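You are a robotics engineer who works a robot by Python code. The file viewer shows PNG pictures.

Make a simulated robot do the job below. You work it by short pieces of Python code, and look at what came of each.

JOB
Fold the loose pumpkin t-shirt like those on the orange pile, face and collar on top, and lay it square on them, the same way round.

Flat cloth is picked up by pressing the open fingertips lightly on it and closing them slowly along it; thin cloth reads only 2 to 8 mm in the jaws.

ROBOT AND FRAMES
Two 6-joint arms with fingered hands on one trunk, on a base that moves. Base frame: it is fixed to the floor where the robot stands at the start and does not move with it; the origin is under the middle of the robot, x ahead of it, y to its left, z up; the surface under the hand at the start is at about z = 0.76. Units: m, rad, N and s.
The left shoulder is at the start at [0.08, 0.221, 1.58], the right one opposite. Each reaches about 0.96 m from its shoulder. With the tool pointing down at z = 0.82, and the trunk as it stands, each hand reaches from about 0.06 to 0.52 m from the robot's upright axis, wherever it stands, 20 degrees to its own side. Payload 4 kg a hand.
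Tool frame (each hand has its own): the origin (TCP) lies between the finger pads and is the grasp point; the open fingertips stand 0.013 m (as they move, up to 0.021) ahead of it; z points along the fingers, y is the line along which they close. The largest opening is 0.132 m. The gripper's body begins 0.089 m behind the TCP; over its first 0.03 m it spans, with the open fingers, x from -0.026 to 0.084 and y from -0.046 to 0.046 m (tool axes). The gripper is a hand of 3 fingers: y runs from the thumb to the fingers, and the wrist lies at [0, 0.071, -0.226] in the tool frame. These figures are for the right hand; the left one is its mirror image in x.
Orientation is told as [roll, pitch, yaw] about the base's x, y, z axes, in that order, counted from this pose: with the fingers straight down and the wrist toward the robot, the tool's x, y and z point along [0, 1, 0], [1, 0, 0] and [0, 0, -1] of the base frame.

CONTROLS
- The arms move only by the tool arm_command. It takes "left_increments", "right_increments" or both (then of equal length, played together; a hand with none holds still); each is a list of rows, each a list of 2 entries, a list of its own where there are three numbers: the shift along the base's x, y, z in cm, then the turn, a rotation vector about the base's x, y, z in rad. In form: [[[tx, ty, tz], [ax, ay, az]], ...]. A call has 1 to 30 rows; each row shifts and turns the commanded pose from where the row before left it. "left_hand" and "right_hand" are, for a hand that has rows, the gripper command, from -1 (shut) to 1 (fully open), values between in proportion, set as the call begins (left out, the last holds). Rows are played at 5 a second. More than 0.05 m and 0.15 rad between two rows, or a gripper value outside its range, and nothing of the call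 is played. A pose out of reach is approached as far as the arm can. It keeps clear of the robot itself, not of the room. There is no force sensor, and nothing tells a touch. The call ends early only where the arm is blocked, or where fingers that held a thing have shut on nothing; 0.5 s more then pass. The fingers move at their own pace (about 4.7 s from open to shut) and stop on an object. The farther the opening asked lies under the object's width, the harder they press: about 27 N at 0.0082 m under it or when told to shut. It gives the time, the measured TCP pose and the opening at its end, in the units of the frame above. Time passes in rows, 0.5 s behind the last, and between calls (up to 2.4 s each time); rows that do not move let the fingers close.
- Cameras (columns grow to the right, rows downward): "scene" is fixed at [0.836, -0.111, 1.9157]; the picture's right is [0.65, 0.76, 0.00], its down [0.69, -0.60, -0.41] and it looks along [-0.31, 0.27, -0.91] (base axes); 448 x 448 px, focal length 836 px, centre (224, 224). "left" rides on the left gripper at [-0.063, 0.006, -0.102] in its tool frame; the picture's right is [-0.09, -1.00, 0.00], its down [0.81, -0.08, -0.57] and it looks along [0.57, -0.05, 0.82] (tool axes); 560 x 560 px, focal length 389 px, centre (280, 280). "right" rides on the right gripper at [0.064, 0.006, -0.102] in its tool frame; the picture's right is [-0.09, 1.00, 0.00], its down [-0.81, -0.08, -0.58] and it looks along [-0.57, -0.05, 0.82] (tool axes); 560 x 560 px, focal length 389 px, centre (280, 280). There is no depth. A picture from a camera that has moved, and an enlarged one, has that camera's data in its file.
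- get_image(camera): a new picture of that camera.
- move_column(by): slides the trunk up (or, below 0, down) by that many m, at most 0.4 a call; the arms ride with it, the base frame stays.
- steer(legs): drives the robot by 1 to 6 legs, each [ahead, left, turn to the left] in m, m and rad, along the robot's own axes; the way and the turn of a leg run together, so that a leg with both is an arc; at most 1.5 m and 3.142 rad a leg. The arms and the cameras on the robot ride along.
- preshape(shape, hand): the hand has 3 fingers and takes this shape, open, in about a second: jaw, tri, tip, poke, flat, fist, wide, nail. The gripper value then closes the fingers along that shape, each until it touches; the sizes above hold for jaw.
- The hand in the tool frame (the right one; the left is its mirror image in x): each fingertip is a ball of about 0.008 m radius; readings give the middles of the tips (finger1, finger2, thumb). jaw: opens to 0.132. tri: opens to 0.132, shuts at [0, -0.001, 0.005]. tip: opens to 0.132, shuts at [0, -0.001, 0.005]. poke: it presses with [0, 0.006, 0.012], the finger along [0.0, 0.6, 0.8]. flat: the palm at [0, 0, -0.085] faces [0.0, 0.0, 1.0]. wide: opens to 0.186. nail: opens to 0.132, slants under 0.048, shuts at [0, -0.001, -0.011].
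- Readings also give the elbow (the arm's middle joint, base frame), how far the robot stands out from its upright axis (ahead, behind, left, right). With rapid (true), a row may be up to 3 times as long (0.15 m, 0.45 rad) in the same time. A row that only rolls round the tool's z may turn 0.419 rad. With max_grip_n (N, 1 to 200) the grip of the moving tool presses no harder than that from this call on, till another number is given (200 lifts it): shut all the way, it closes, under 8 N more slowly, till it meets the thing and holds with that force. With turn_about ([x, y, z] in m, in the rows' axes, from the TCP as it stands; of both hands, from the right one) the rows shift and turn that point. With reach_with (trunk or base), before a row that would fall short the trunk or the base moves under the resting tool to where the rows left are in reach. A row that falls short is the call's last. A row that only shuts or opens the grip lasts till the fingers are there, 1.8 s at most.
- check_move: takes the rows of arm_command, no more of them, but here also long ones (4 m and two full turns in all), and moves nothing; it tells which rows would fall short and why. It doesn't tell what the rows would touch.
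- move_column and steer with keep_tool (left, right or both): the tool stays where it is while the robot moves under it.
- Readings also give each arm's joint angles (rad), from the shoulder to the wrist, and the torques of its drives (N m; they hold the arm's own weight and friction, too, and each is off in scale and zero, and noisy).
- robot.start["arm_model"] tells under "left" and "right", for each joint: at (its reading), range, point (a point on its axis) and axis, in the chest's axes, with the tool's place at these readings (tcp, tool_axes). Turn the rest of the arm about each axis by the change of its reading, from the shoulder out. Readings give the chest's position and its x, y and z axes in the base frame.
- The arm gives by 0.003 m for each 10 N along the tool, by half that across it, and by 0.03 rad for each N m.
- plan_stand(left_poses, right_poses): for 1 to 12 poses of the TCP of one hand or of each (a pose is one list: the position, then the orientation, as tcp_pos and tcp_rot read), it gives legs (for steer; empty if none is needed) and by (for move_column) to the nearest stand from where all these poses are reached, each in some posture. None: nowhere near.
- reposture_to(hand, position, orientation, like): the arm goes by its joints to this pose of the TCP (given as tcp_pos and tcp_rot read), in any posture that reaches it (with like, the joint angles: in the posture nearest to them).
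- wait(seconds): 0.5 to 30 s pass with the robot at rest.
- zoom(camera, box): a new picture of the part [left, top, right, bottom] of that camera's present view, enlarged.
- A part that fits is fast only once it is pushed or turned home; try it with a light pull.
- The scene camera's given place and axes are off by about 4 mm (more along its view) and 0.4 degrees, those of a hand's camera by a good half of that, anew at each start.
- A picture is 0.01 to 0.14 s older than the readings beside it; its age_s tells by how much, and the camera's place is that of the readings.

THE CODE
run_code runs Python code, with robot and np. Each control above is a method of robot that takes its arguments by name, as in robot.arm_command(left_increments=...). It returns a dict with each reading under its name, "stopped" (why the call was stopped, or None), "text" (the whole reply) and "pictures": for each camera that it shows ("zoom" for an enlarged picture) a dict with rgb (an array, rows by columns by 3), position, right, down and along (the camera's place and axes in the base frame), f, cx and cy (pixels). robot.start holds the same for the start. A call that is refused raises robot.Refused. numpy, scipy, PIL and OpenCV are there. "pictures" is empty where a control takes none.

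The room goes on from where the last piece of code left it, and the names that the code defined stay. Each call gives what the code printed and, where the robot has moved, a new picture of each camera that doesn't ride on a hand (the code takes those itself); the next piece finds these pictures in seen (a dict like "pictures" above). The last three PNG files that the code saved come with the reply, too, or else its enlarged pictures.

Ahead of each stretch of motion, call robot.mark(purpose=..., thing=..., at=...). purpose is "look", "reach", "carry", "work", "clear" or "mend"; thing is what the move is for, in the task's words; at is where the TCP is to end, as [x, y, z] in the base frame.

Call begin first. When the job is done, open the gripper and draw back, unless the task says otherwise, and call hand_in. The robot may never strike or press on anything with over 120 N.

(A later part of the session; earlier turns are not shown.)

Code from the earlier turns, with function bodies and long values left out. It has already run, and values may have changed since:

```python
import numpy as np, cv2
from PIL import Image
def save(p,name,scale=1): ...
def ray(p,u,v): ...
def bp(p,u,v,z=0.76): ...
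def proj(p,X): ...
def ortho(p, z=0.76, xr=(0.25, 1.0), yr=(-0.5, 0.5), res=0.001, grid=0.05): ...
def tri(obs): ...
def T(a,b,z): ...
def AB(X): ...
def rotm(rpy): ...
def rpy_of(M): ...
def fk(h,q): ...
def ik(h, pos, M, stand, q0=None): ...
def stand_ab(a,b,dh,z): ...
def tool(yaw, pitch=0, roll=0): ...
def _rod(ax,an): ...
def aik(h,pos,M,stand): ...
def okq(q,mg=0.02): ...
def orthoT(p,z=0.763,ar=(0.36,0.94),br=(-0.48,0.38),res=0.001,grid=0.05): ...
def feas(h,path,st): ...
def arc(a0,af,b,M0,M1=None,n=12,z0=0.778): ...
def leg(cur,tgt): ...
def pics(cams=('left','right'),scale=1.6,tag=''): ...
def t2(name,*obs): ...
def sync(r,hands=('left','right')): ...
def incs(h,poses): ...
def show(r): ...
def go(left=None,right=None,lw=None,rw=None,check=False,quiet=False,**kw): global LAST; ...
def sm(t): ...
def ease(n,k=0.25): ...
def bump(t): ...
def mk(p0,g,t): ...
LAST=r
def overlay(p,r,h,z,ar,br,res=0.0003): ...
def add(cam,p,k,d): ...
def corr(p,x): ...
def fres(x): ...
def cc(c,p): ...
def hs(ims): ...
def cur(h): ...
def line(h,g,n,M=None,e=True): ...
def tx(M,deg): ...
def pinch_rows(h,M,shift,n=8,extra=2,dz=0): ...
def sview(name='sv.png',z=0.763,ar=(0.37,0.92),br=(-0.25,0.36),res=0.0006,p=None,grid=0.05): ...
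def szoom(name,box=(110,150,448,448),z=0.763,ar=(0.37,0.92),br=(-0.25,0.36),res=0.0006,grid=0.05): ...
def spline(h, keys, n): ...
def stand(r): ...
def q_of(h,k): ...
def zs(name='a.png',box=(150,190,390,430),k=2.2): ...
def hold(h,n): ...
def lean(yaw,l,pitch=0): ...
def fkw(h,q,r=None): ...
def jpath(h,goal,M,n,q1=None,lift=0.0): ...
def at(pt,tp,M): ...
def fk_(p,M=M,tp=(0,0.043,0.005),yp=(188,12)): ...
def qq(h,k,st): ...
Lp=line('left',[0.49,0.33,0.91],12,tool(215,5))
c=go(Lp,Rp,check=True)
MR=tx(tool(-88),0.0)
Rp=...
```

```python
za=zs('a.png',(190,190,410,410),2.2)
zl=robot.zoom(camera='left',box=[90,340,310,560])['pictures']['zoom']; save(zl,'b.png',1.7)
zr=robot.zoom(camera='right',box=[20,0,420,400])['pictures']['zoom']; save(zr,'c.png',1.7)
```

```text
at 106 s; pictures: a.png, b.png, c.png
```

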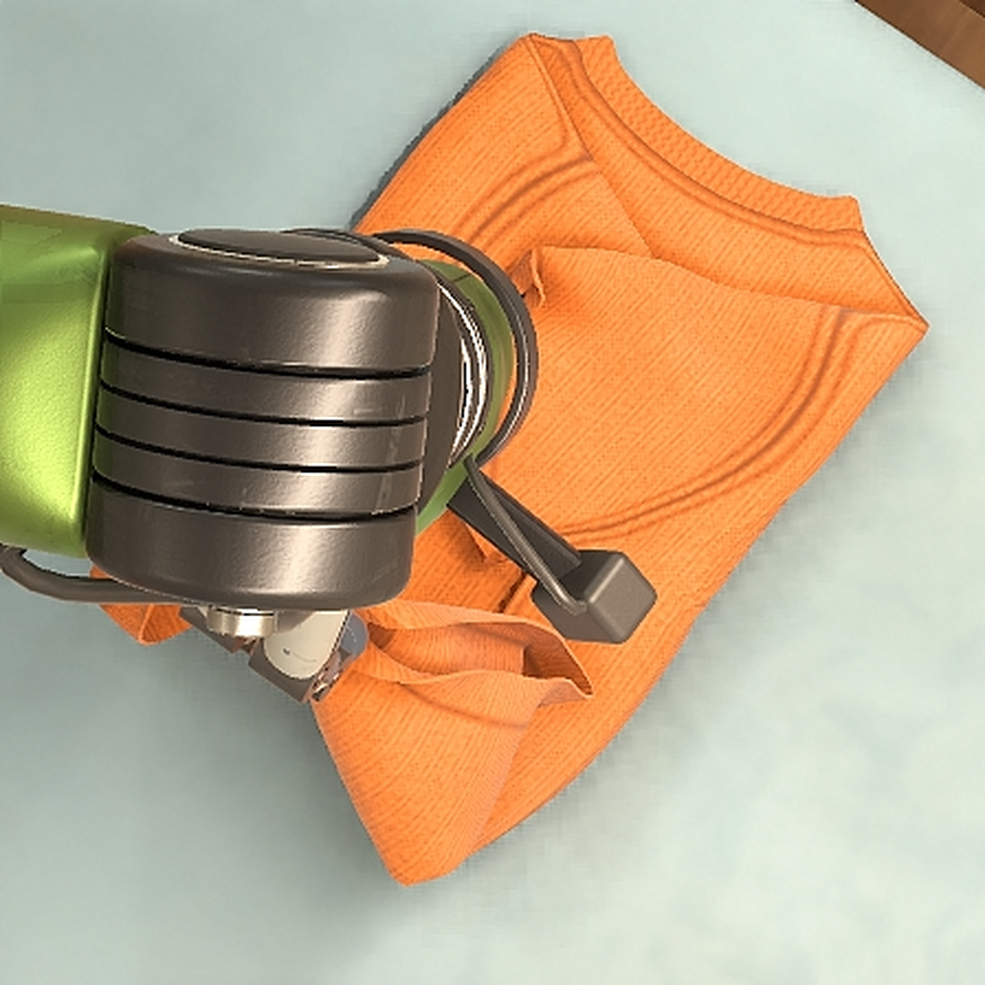

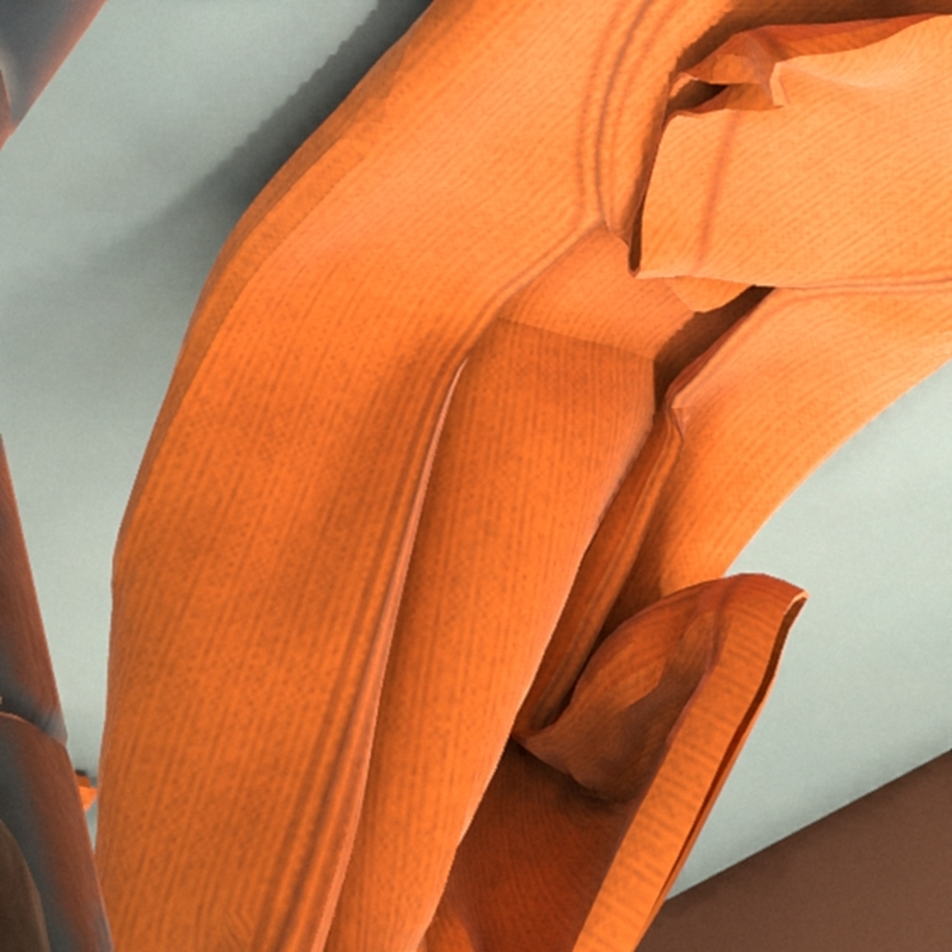

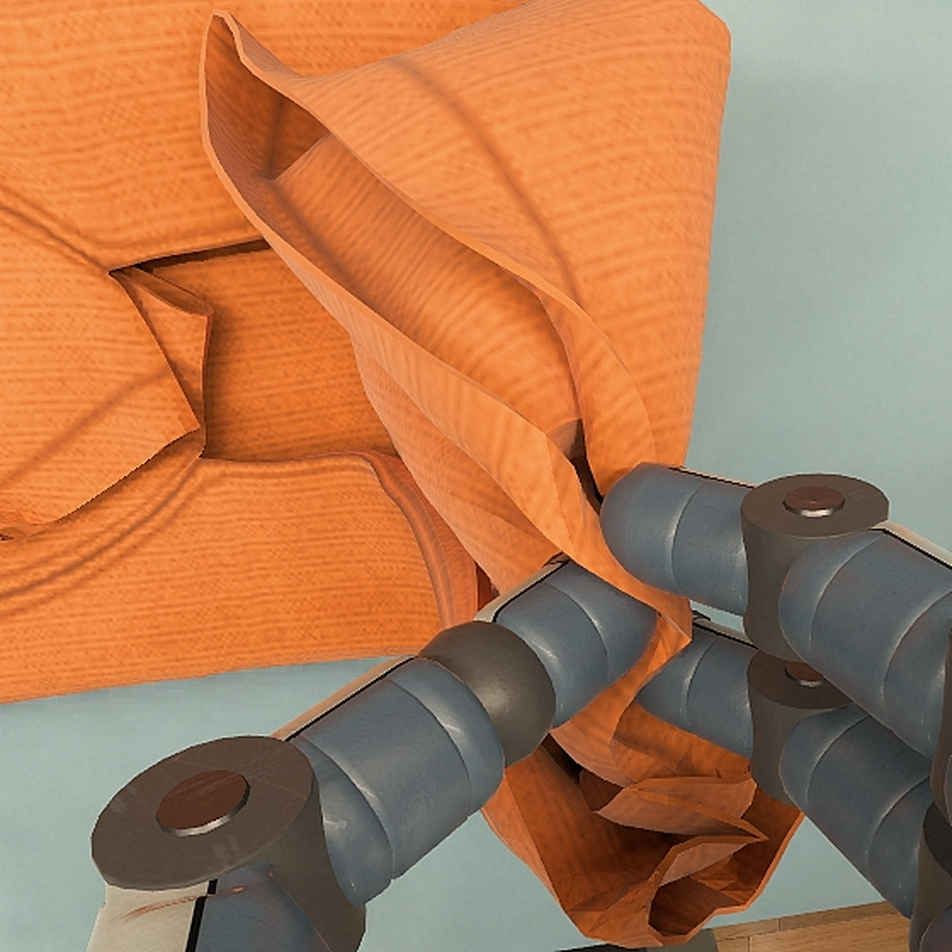

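```python
robot.mark(purpose='mend',thing='lay the hem half back, as its corner flopped',at=T(0.65,-0.092,0.785).tolist())
Rp=spline('right',[(*cur('right'),-88,0,-8),(0.648,-0.045,0.872,-88,0,0),(0.649,-0.082,0.822,-88,0,5),(0.650,-0.095,0.790,-88,0,3)],10)
r=go(None,Rp); P34=pics(); S34=sview()
```

```text
t 108.3 stopped None
left abz [0.4903 0.3302 0.9099] err mm [ 0.3  0.2 -0.1] rot err [0.001 0.007 0.002] w 0.0593
    tips tool [[-0.0118, 0.0372, 0.0048], [0.0115, 0.0378, 0.0055], [-0.0004, -0.0396, 0.0045]] tips abz [[0.4536, 0.3185, 0.9021], [0.4665, 0.2991, 0.9024], [0.5227, 0.3533, 0.908]]
    q [0.148, -0.476, 0.0, 2.365, -0.305, -1.182, -2.649] tau [-0.64, -0.01, -0.06, 7.09, -0.35, 0.63, 0.31]
right abz [ 0.6501 -0.094   0.7881] err mm [ 0.1  1.  -1.9] rot err [-0.001  0.004  0.002] w 0.0
    tips tool [[0.012, 0.0026, 0.0046], [-0.0127, 0.0041, 0.0053], [0.0009, -0.0073, 0.0034]] tips abz [[0.6621, -0.0959, 0.7833], [0.6375, -0.0983, 0.7826], [0.6507, -0.0865, 0.7851]]
    q [-0.012, 0.148, 0.0, 1.435, 0.749, -1.595, 1.56] tau [0.15, 13.63, -0.59, 7.56, 0.67, 0.13, 0.28]
at 108 s; pictures: scene, left.png, right.png, sv.png
```

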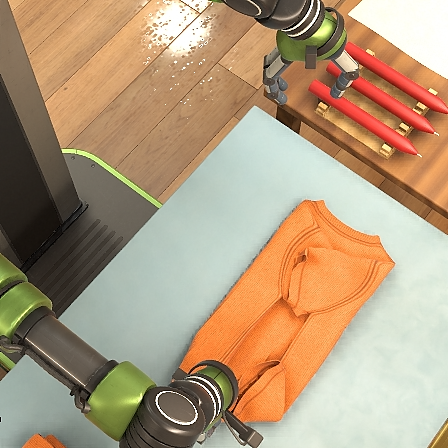

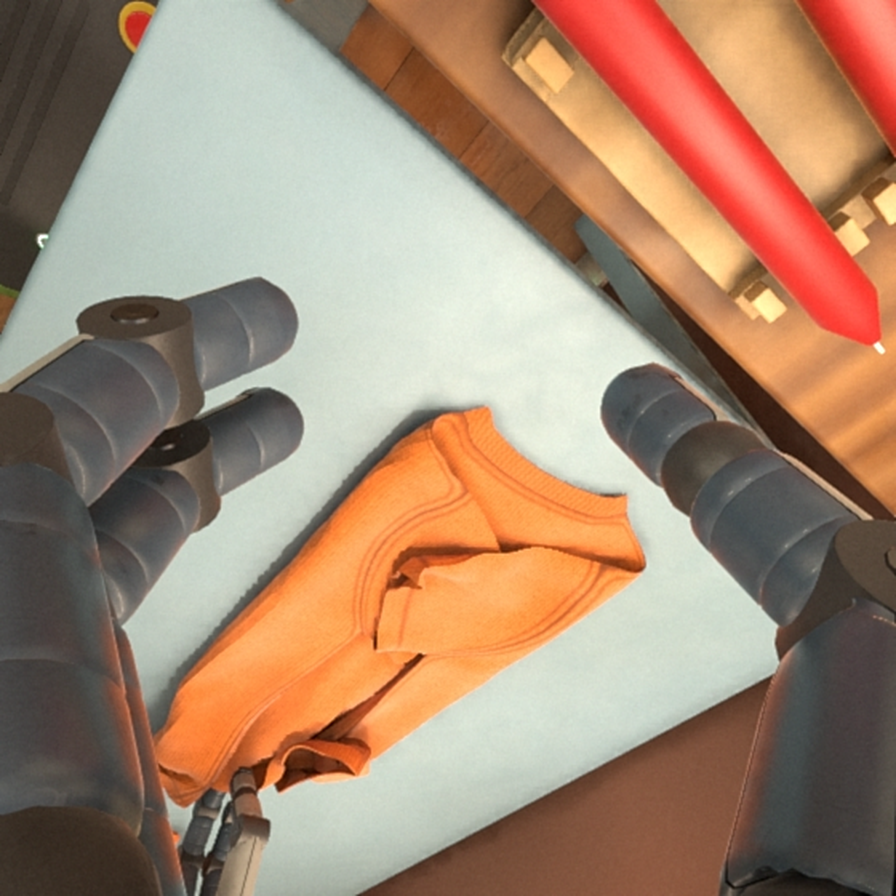

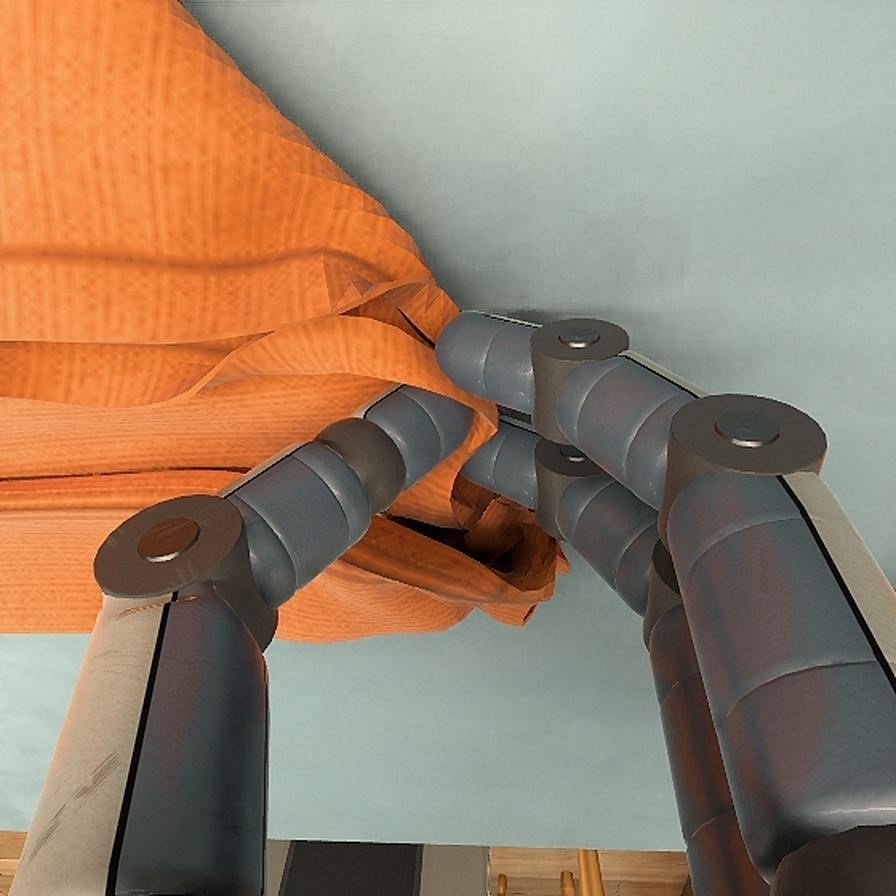

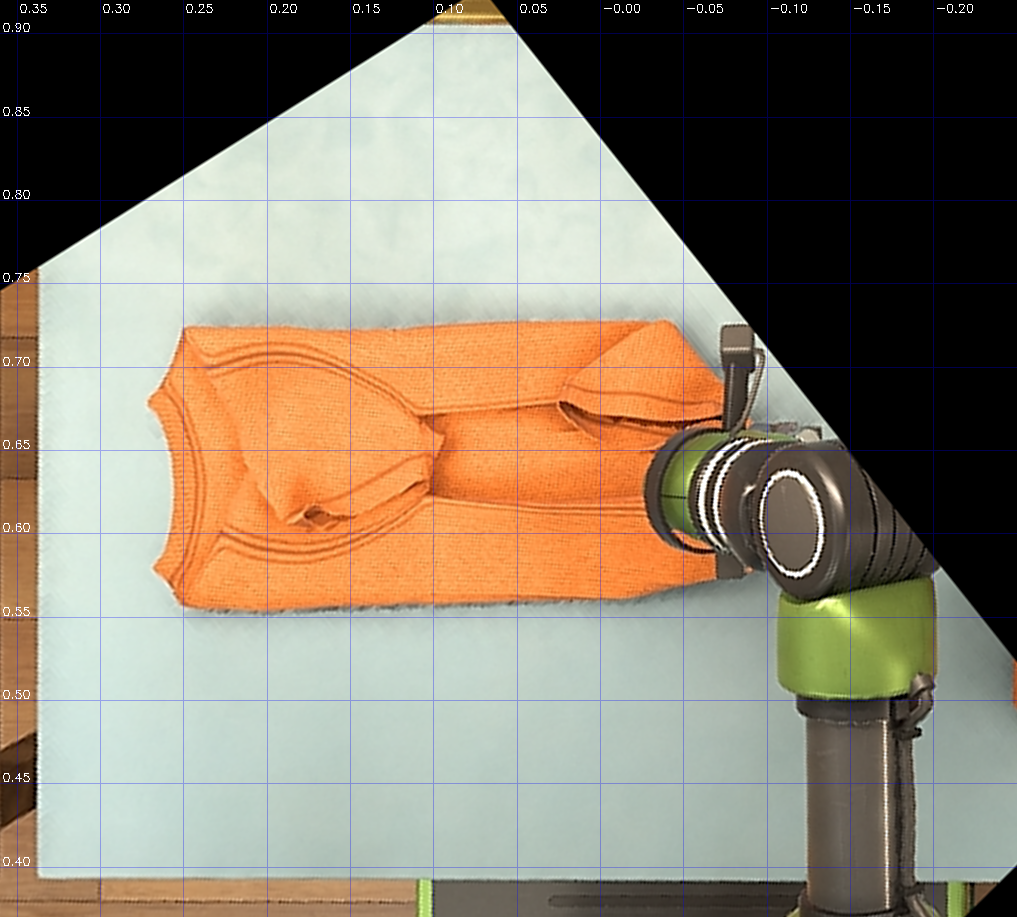

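```python
za=zs('a.png',(215,335,315,435),2)
zl=robot.zoom(camera='left',box=[145,415,255,525])['pictures']['zoom']; save(zl,'b.png',1.6)
```

```text
at 108 s; pictures: a.png, b.png
```

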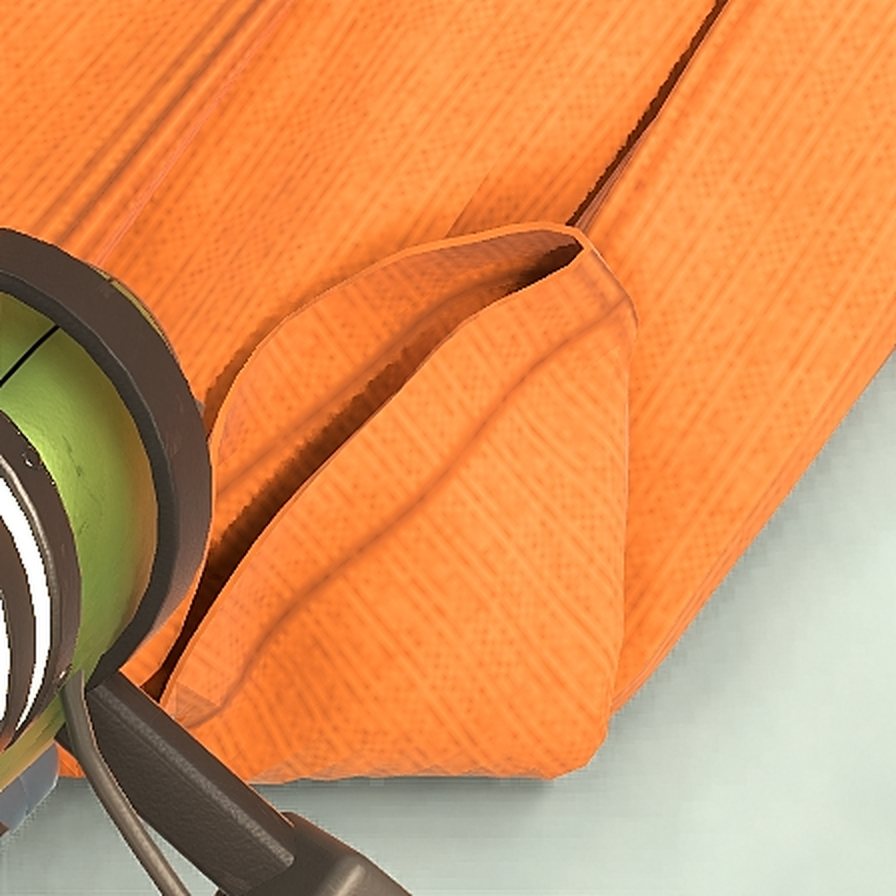

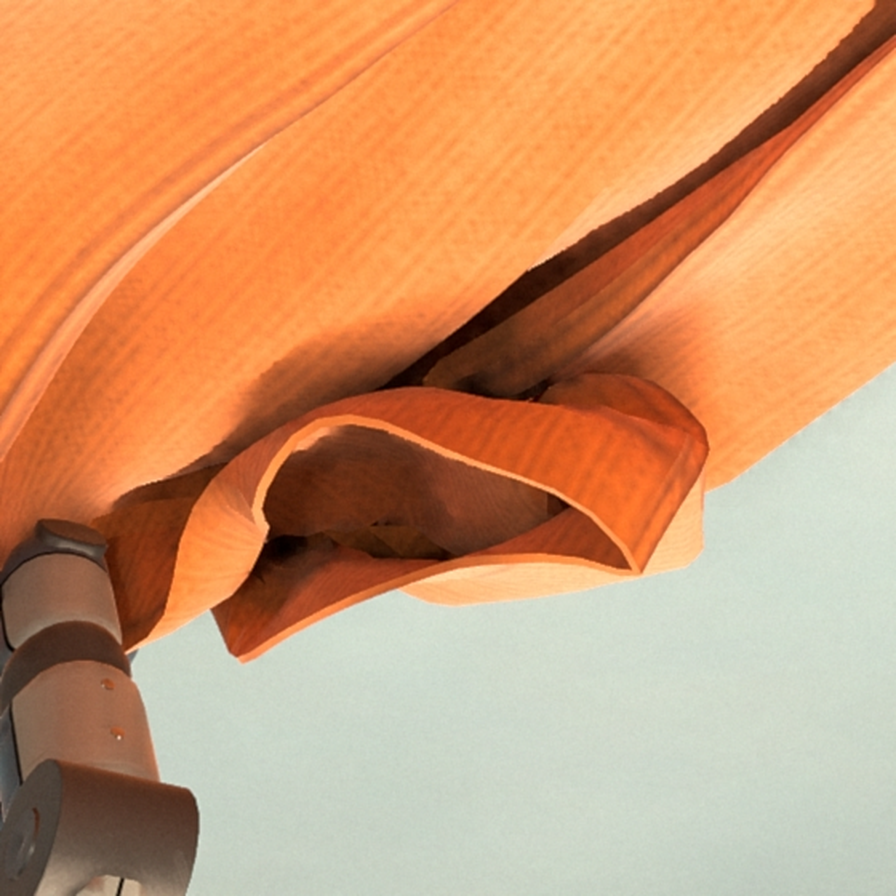

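```python
s_=cc('scene',za); l_=cc('left',zl)
t2('tip',(s_,585/2,240/2),(l_,640/1.6,572/1.6))
t2('stitch',(s_,632/2,303/2),(l_,703/1.6,447/1.6))
t2('kink',(s_,600/2,750/2),(l_,702/1.6,552/1.6))
t2('lower hem',(s_,250/2,350/2),(l_,320/1.6,420/1.6))
t2('upper hem',(s_,172/2,690/2),(l_,240/1.6,660/1.6))
ST=stand(LAST)
for k in [(0.68,0.0,0.79,-160,0,0),(0.73,-0.05,0.84,-125,0,0),(0.745,-0.10,0.82,-95,0,0),(0.69,-0.10,0.79,-80,15,0),(0.69,-0.10,0.79,-70,20,0)]: print(k,q_of('right',k))
```

```text
tip [0.6853 0.014  0.8118] [0.0012 0.0012]
stitch [0.6944 0.0151 0.7932] [0.0007 0.0007]
kink [ 0.731  -0.0384  0.7777] [0.0017 0.0017]
lower hem [ 0.654  -0.0241  0.7843] [0.0027 0.0027]
upper hem [ 0.6757 -0.0748  0.7932] [0.0005 0.0005]
(0.68, 0.0, 0.79, -160, 0, 0) [-0.38  0.12  0.    1.48 -0.03 -0.9  -3.1 ]
(0.73, -0.05, 0.84, -125, 0, 0) [-0.16  0.26  0.    1.44  0.51 -1.22  2.28]
(0.745, -0.1, 0.82, -95, 0, 0) [-0.02  0.39  0.    1.19  0.69 -1.51  1.66]
(0.69, -0.1, 0.79, -80, 15, 0) [-0.03  0.12  0.    1.47  0.69 -1.47  1.3 ]
(0.69, -0.1, 0.79, -70, 20, 0) [-0.04  0.1   0.    1.49  0.65 -1.51  1.13]
at 108 s; pictures: none, as the robot has not moved
```

```python
robot.mark(purpose='mend',thing='flopped far hem corner of the t-shirt',at=T(0.686,0.005,0.802).tolist())
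Rp=hold('right',5)+spline('right',[(*cur('right'),-88,0,3),(0.648,-0.098,0.825,-92,0,2),(0.66,-0.065,0.85,-112,0,0),(0.68,-0.015,0.85,-135,0,-3),(0.686,0.004,0.828,-144,0,-5)],14)
print(max(np.linalg.norm(x[1]) for x in incs('right',Rp)))
c=go(None,Rp,check=True)
if 'short' not in c['text']:
    r=go(None,Rp,rw=0.04); P35=pics(); S35=sview()
```

```text
0.15243402701618494
every row is in reach
right fingertips at the last pose, as now bent (base frame): [[0.68, 0.122, 0.822], [0.662, 0.138, 0.821], [0.678, 0.138, 0.823]]
Traceback (most recent call last):
  File "code68", line 7, in <module>
    r=go(None,Rp,rw=0.04); P35=pics(); S35=sview()
  File "code12", line 29, in go
    r=robot.arm_command(**args,**kw); LAST=r
Refused: row 14 steps farther than a row can; nothing moved
at 108 s; pictures: scene
```

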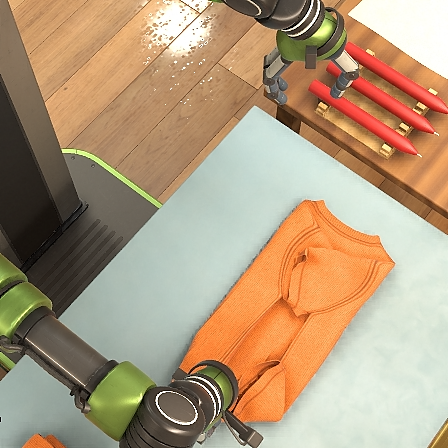

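```python
Rp=hold('right',5)+spline('right',[(*cur('right'),-88,0,3),(0.648,-0.098,0.825,-92,0,2),(0.66,-0.065,0.85,-112,0,0),(0.68,-0.015,0.85,-135,0,-3),(0.686,0.004,0.83,-144,0,-5)],15)
r=go(None,Rp,rw=0.04); P35=pics(); za=zs('a.png',(215,335,315,435),2)
```

```text
t 113.5 stopped None
left abz [0.4902 0.3305 0.9099] err mm [ 0.2  0.5 -0.1] rot err [0.001 0.007 0.002] w 0.0593
    tips tool [[-0.0118, 0.0372, 0.0048], [0.0115, 0.0378, 0.0055], [-0.0004, -0.0396, 0.0045]] tips abz [[0.4535, 0.3187, 0.9021], [0.4664, 0.2993, 0.9024], [0.5227, 0.3536, 0.908]]
    q [0.148, -0.476, 0.0, 2.365, -0.305, -1.182, -2.649] tau [-1.43, -0.88, -0.37, 6.38, -0.33, 0.54, 0.22]
right abz [0.6861 0.0055 0.8281] err mm [ 0.1  1.5 -1.9] rot err [0.    0.001 0.002] w 0.0411
    tips tool [[0.0119, 0.0281, 0.0051], [-0.0113, 0.0278, 0.005], [0.0, -0.0283, 0.0041]] tips abz [[0.6704, -0.021, 0.8253], [0.657, -0.0021, 0.8238], [0.7089, 0.0218, 0.8225]]
    q [-0.38, 0.164, 0.0, 1.548, 0.11, -1.07, 2.845] tau [1.0, 14.93, -0.77, 8.33, -0.05, 0.67, 0.23]
at 114 s; pictures: scene, left.png, right.png, a.png
```

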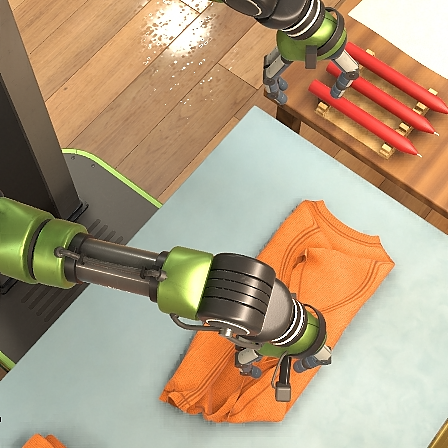

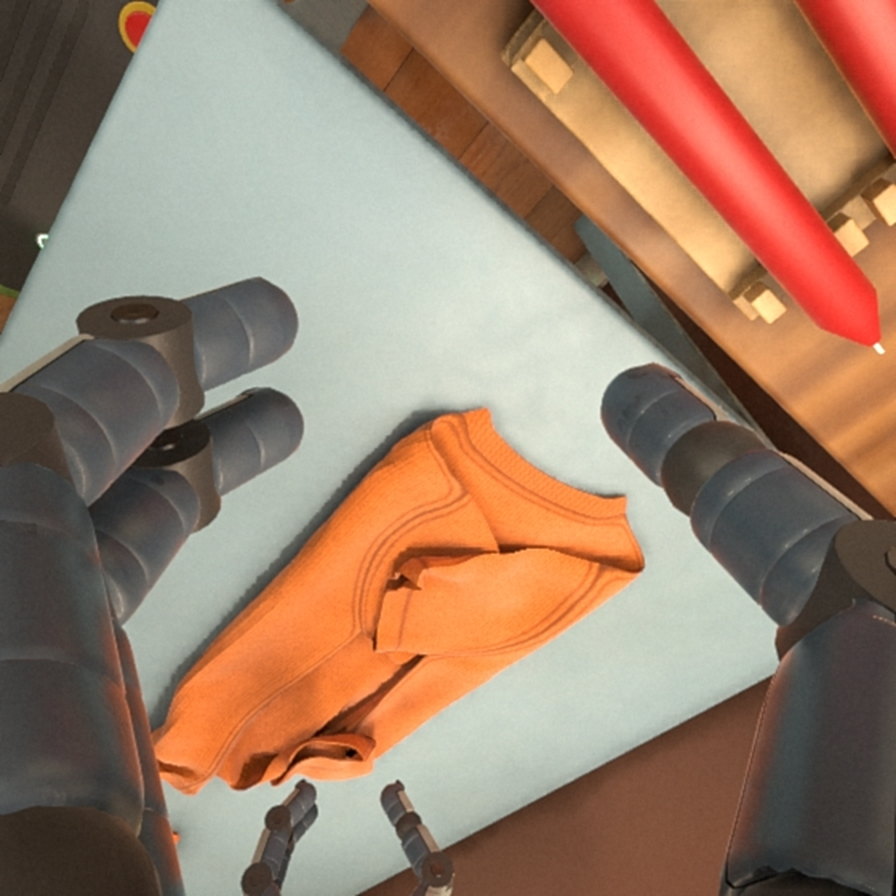

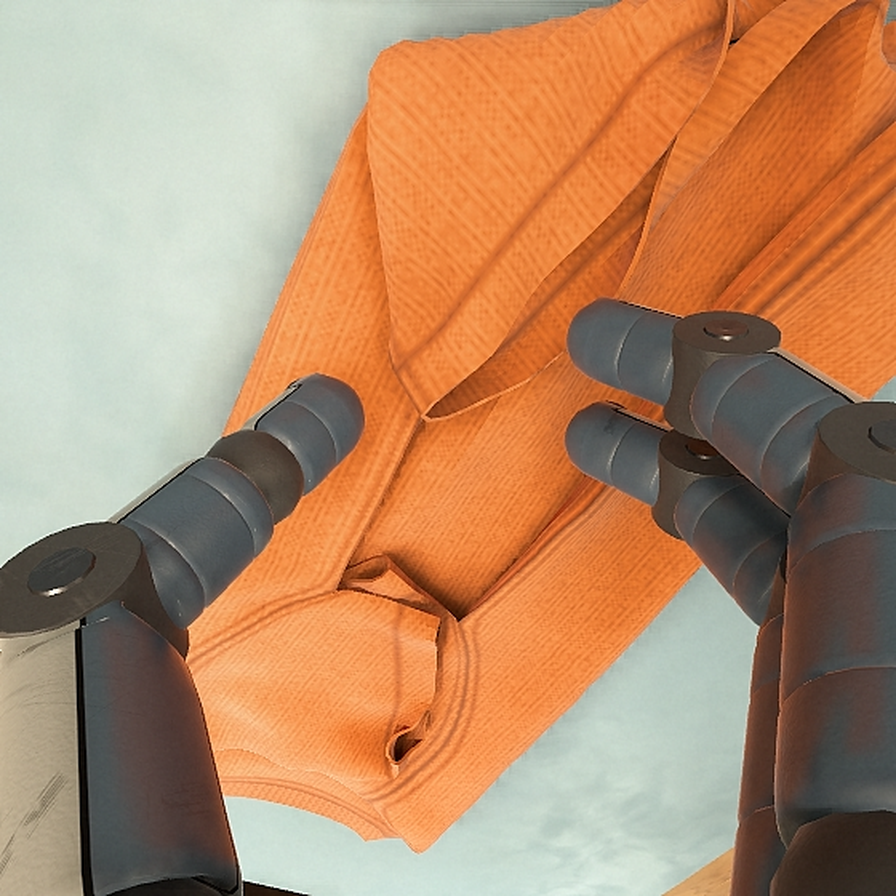

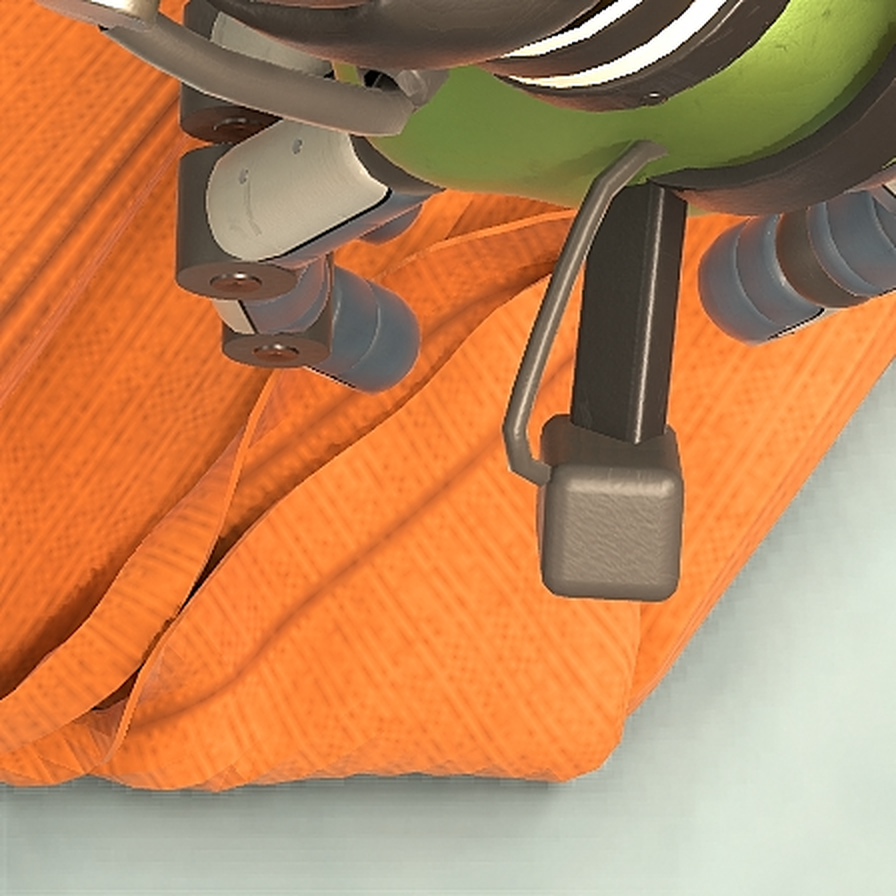

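```python
zl=robot.zoom(camera='left',box=[145,415,255,525])['pictures']['zoom']; save(zl,'b.png',1.6)
r_=cc('right',P35['right']); l_=cc('left',zl)
for z in (0.78,0.79,0.80,0.81):
    X=bp(r_,426/1.6,417/1.6,z); Y=bp(r_,396/1.6,370/1.6,z); print(z,AB(X),proj(l_,X)[0]*1.6,AB(Y),proj(l_,Y)[0]*1.6)
```

```text
0.78 [0.6792 0.0316 0.78  ] [681.1264 272.2743] [0.6933 0.0231 0.78  ] [727.8152 327.9573]
0.79 [0.6819 0.027  0.79  ] [674.4197 363.2459] [0.6951 0.0191 0.79  ] [718.7713 414.0553]
0.8 [0.6846 0.0225 0.8   ] [667.5661 456.2108] [0.6969 0.015  0.8   ] [709.5067 502.2551]
0.81 [0.6873 0.0179 0.81  ] [660.5606 551.2352] [0.6987 0.011  0.81  ] [700.0131 592.6344]
at 114 s; pictures: b.png
```

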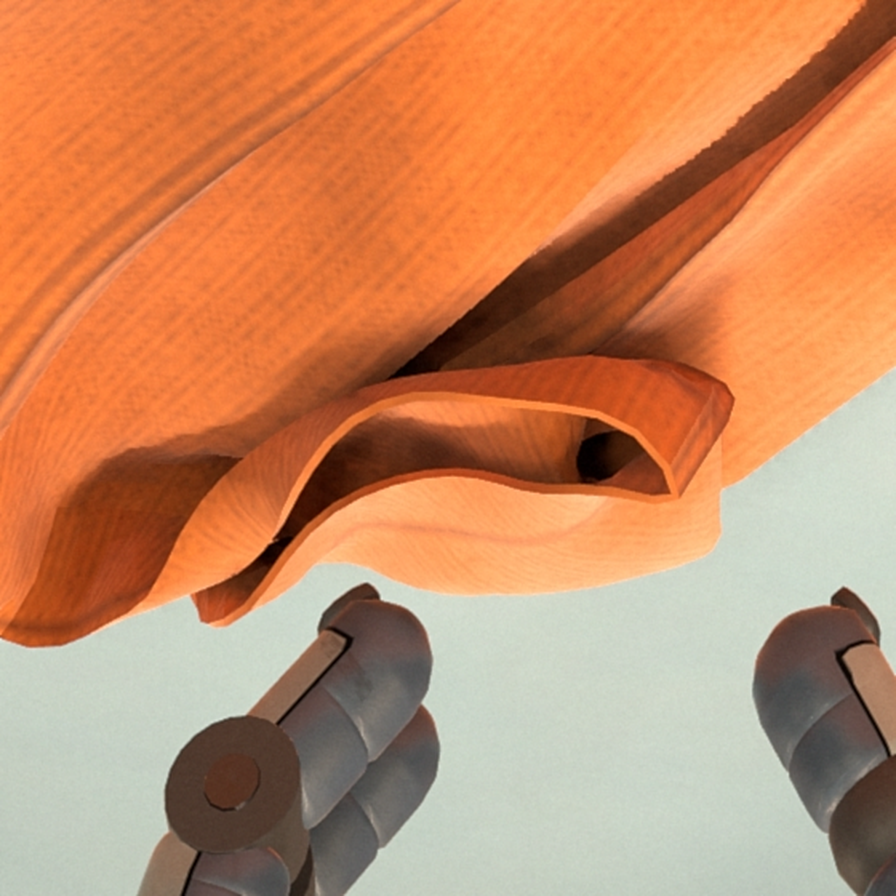

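```python
go(None,line('right',[0.688,0.010,0.798],4),quiet=True)
r=go(None,hold('right',7),rw=0,quiet=True); Pa=pics(('right',),tag='0')
Rp=spline('right',[(*cur('right'),-144,0,-5),(0.70,-0.012,0.828,-146,0,5),(0.722,-0.052,0.835,-150,0,17),(0.745,-0.088,0.816,-152,0,28)],10)
c=go(None,Rp,check=True)
if 'short' not in c['text']:
    r=go(None,Rp); P36=pics()
```

```text
every row is in reach
right fingertips at the last pose, as now bent (base frame): [[0.751, 0.046, 0.802], [0.737, 0.062, 0.814], [0.75, 0.057, 0.811]]
t 121.2 stopped None
left abz [0.4902 0.3302 0.91  ] err mm [0.2 0.2 0. ] rot err [0.001 0.007 0.002] w 0.0593
    tips tool [[-0.0118, 0.0372, 0.0048], [0.0115, 0.0378, 0.0055], [-0.0004, -0.0396, 0.0045]] tips abz [[0.4535, 0.3184, 0.9022], [0.4664, 0.299, 0.9025], [0.5226, 0.3533, 0.9081]]
    q [0.148, -0.478, 0.0, 2.367, -0.305, -1.182, -2.649] tau [-1.35, -1.04, -0.63, 6.79, -0.35, 0.67, 0.18]
right abz [ 0.7454 -0.0875  0.8138] err mm [ 0.4  0.5 -2.2] rot err [-0.001 -0.    -0.002] w 0.0
    tips tool [[0.0122, 0.0049, 0.007], [-0.0123, 0.0046, 0.0053], [-0.001, -0.0012, 0.003]] tips abz [[0.7468, -0.0957, 0.8015], [0.7356, -0.0773, 0.8132], [0.746, -0.0848, 0.8118]]
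    q [0.087, 0.241, 0.0, 1.274, 0.927, -0.998, 2.416] tau [1.11, 16.65, -0.64, 9.13, 0.91, 0.38, 0.27]
at 121 s; pictures: scene, right0.png, left.png, right.png
```

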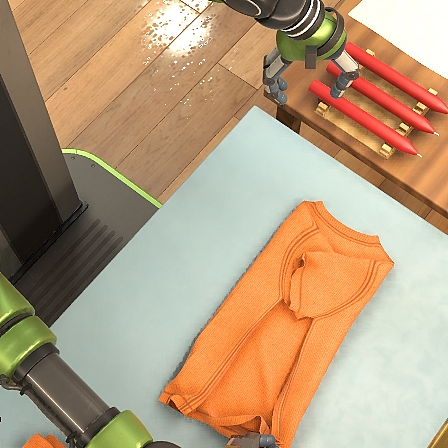

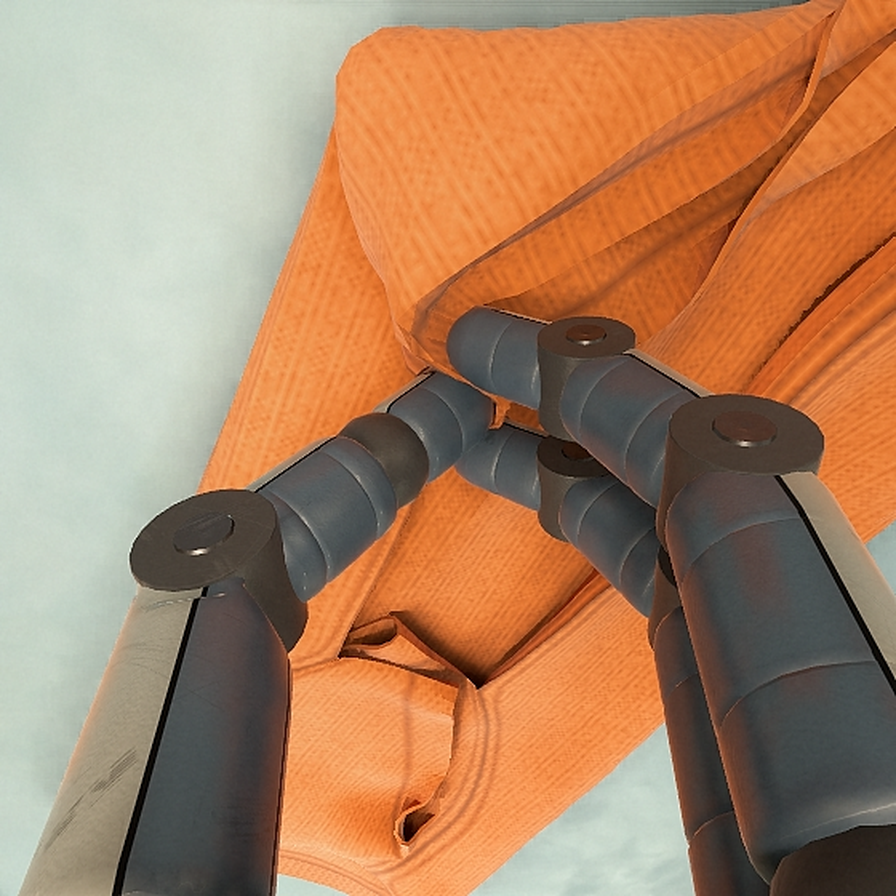

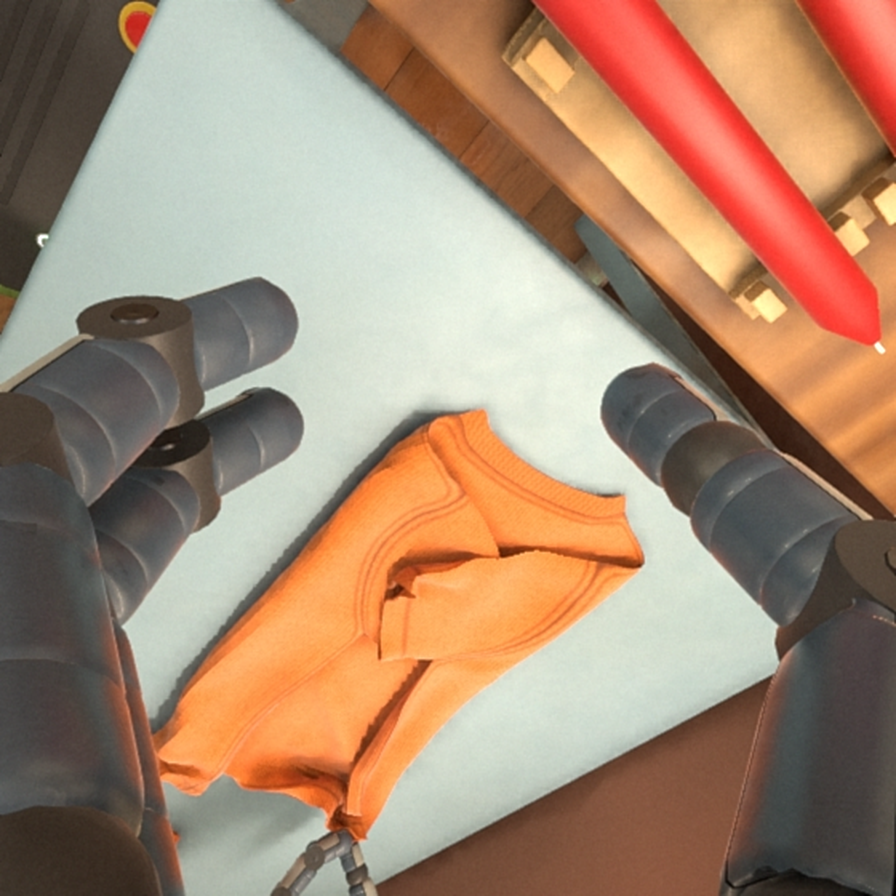

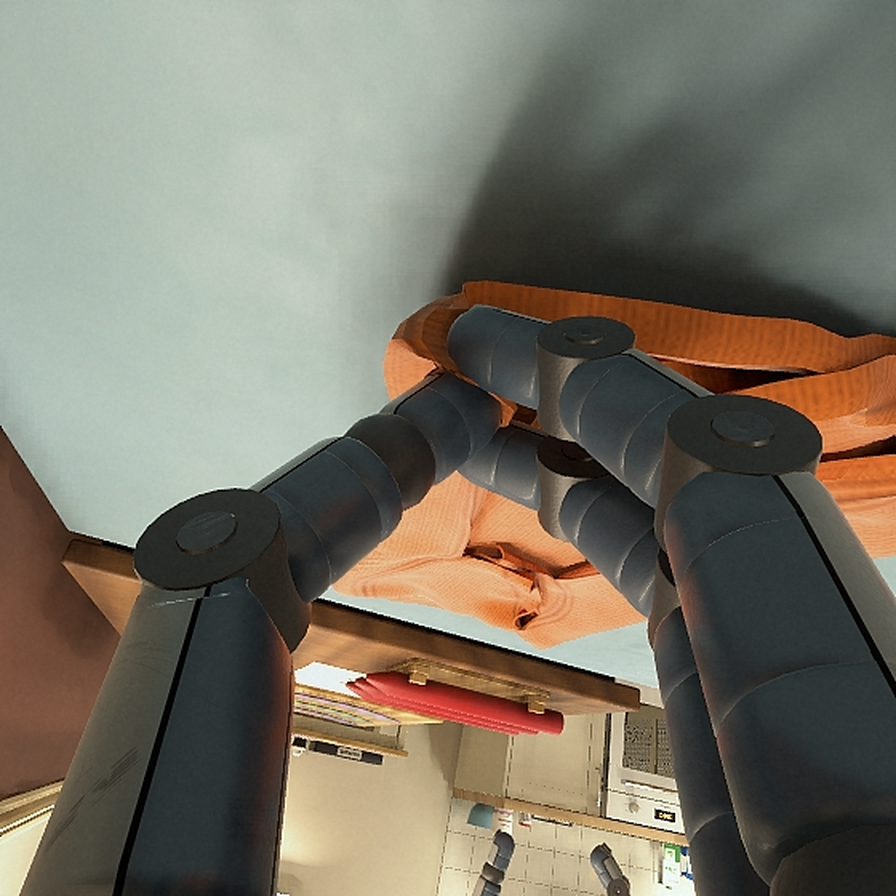

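```python
S36=sview(); za=zs('a.png',(150,298,320,448),2)
zl=robot.zoom(camera='left',box=[90,410,280,560])['pictures']['zoom']; save(zl,'b.png',1.6)
```

```text
at 121 s; pictures: sv.png, a.png, b.png
```

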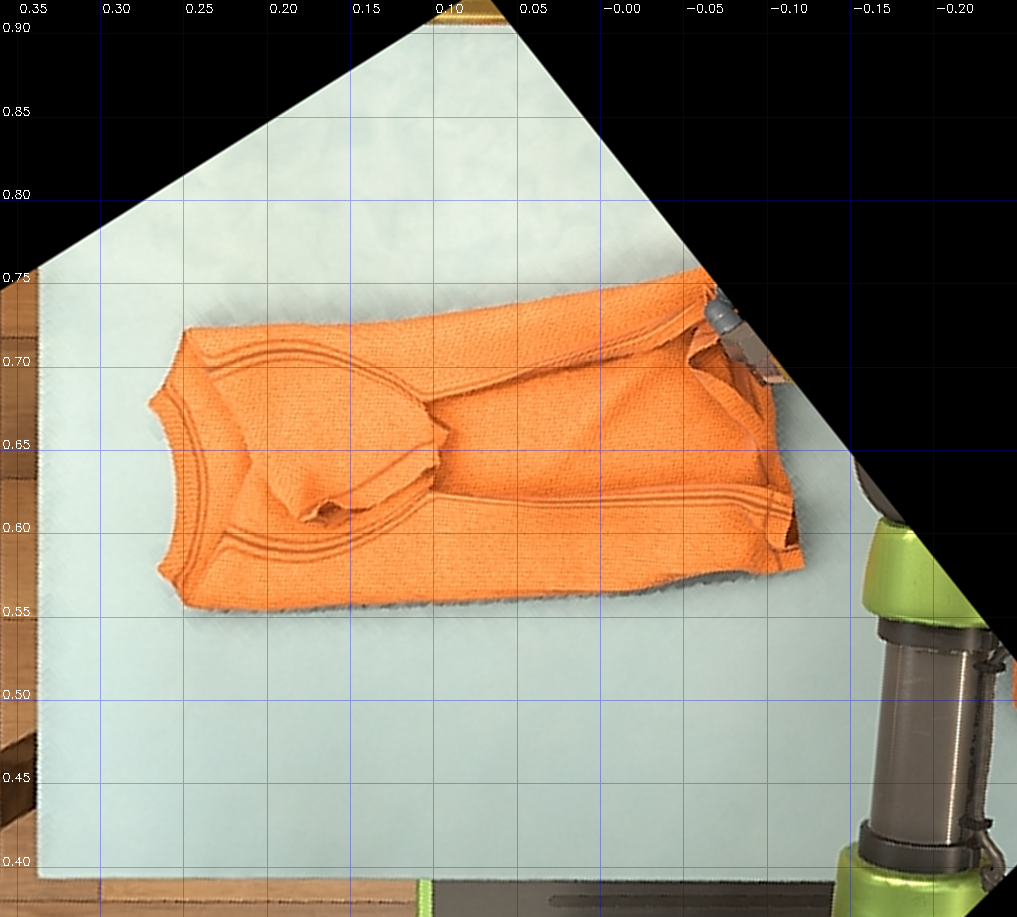

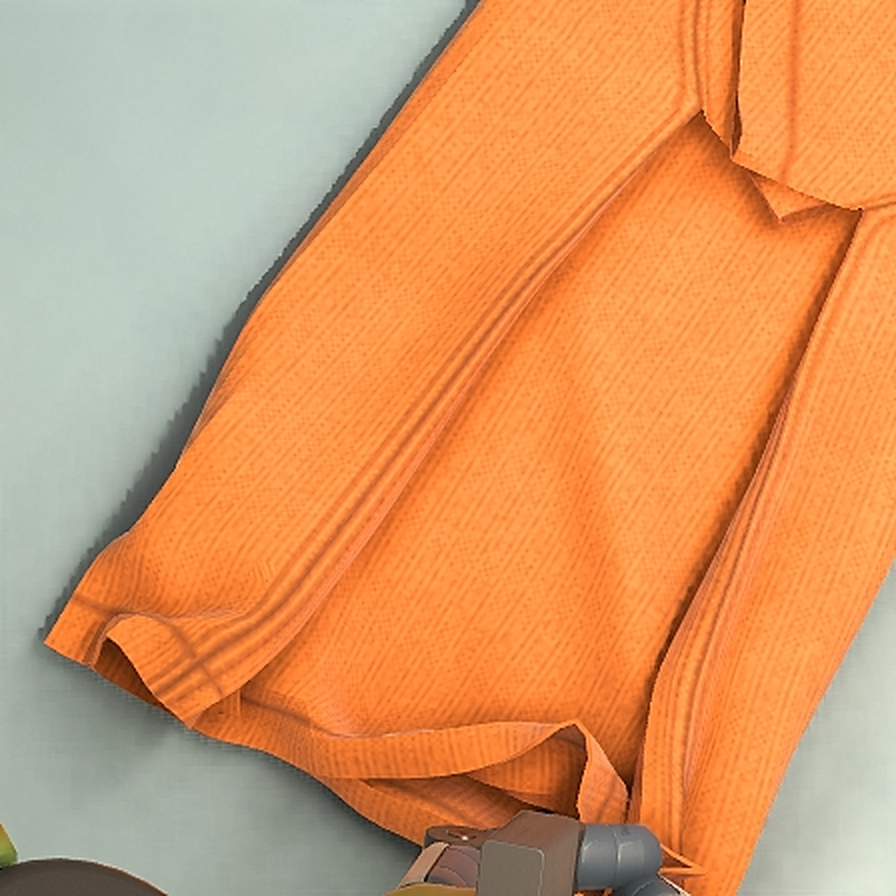

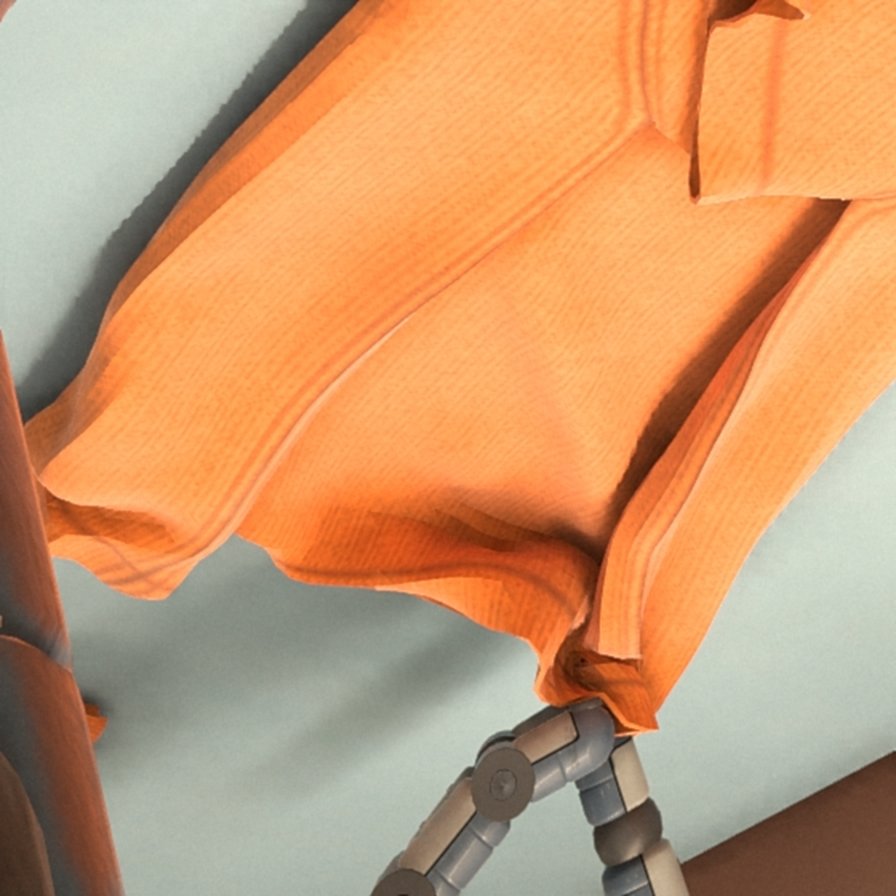

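```python
Rp=spline('right',[(*cur('right'),-152,0,28),(0.768,-0.094,0.806,-152,-6,28),(0.785,-0.097,0.797,-152,-10,26)],6)
c=go(None,Rp,check=True)
if 'short' not in c['text']:
    r=go(None,Rp); P37=pics(('right',)); S37=sview(); zl=robot.zoom(camera='left',box=[90,410,280,560])['pictures']['zoom']; save(zl,'b.png',1.6)
```

```text
every row is in reach
right fingertips at the last pose, as now bent (base frame): [[0.791, 0.044, 0.783], [0.778, 0.059, 0.796], [0.789, 0.054, 0.793]]
t 123.1 stopped None
left abz [0.4901 0.3301 0.9101] err mm [0.1 0.1 0.1] rot err [0.002 0.006 0.002] w 0.0593
    tips tool [[-0.0118, 0.0372, 0.0048], [0.0115, 0.0378, 0.0055], [-0.0004, -0.0396, 0.0045]] tips abz [[0.4534, 0.3184, 0.9023], [0.4663, 0.299, 0.9026], [0.5225, 0.3532, 0.9083]]
    q [0.148, -0.478, 0.0, 2.367, -0.305, -1.182, -2.649] tau [-1.45, -1.08, -0.74, 6.66, -0.36, 0.65, 0.17]
right abz [ 0.785  -0.0958  0.7949] err mm [ 0.   1.2 -2.1] rot err [ 0.002  0.001 -0.   ] w 0.0
    tips tool [[0.0122, 0.0049, 0.007], [-0.0123, 0.0046, 0.0053], [-0.001, -0.0012, 0.003]] tips abz [[0.7852, -0.1044, 0.7827], [0.7744, -0.0864, 0.7956], [0.7851, -0.0932, 0.7928]]
    q [0.086, 0.529, 0.0, 0.813, 0.906, -1.042, 2.347] tau [1.19, 22.88, 0.26, 7.74, 0.89, 0.22, 0.32]
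at 123 s; pictures: scene, right.png, sv.png, b.png
```

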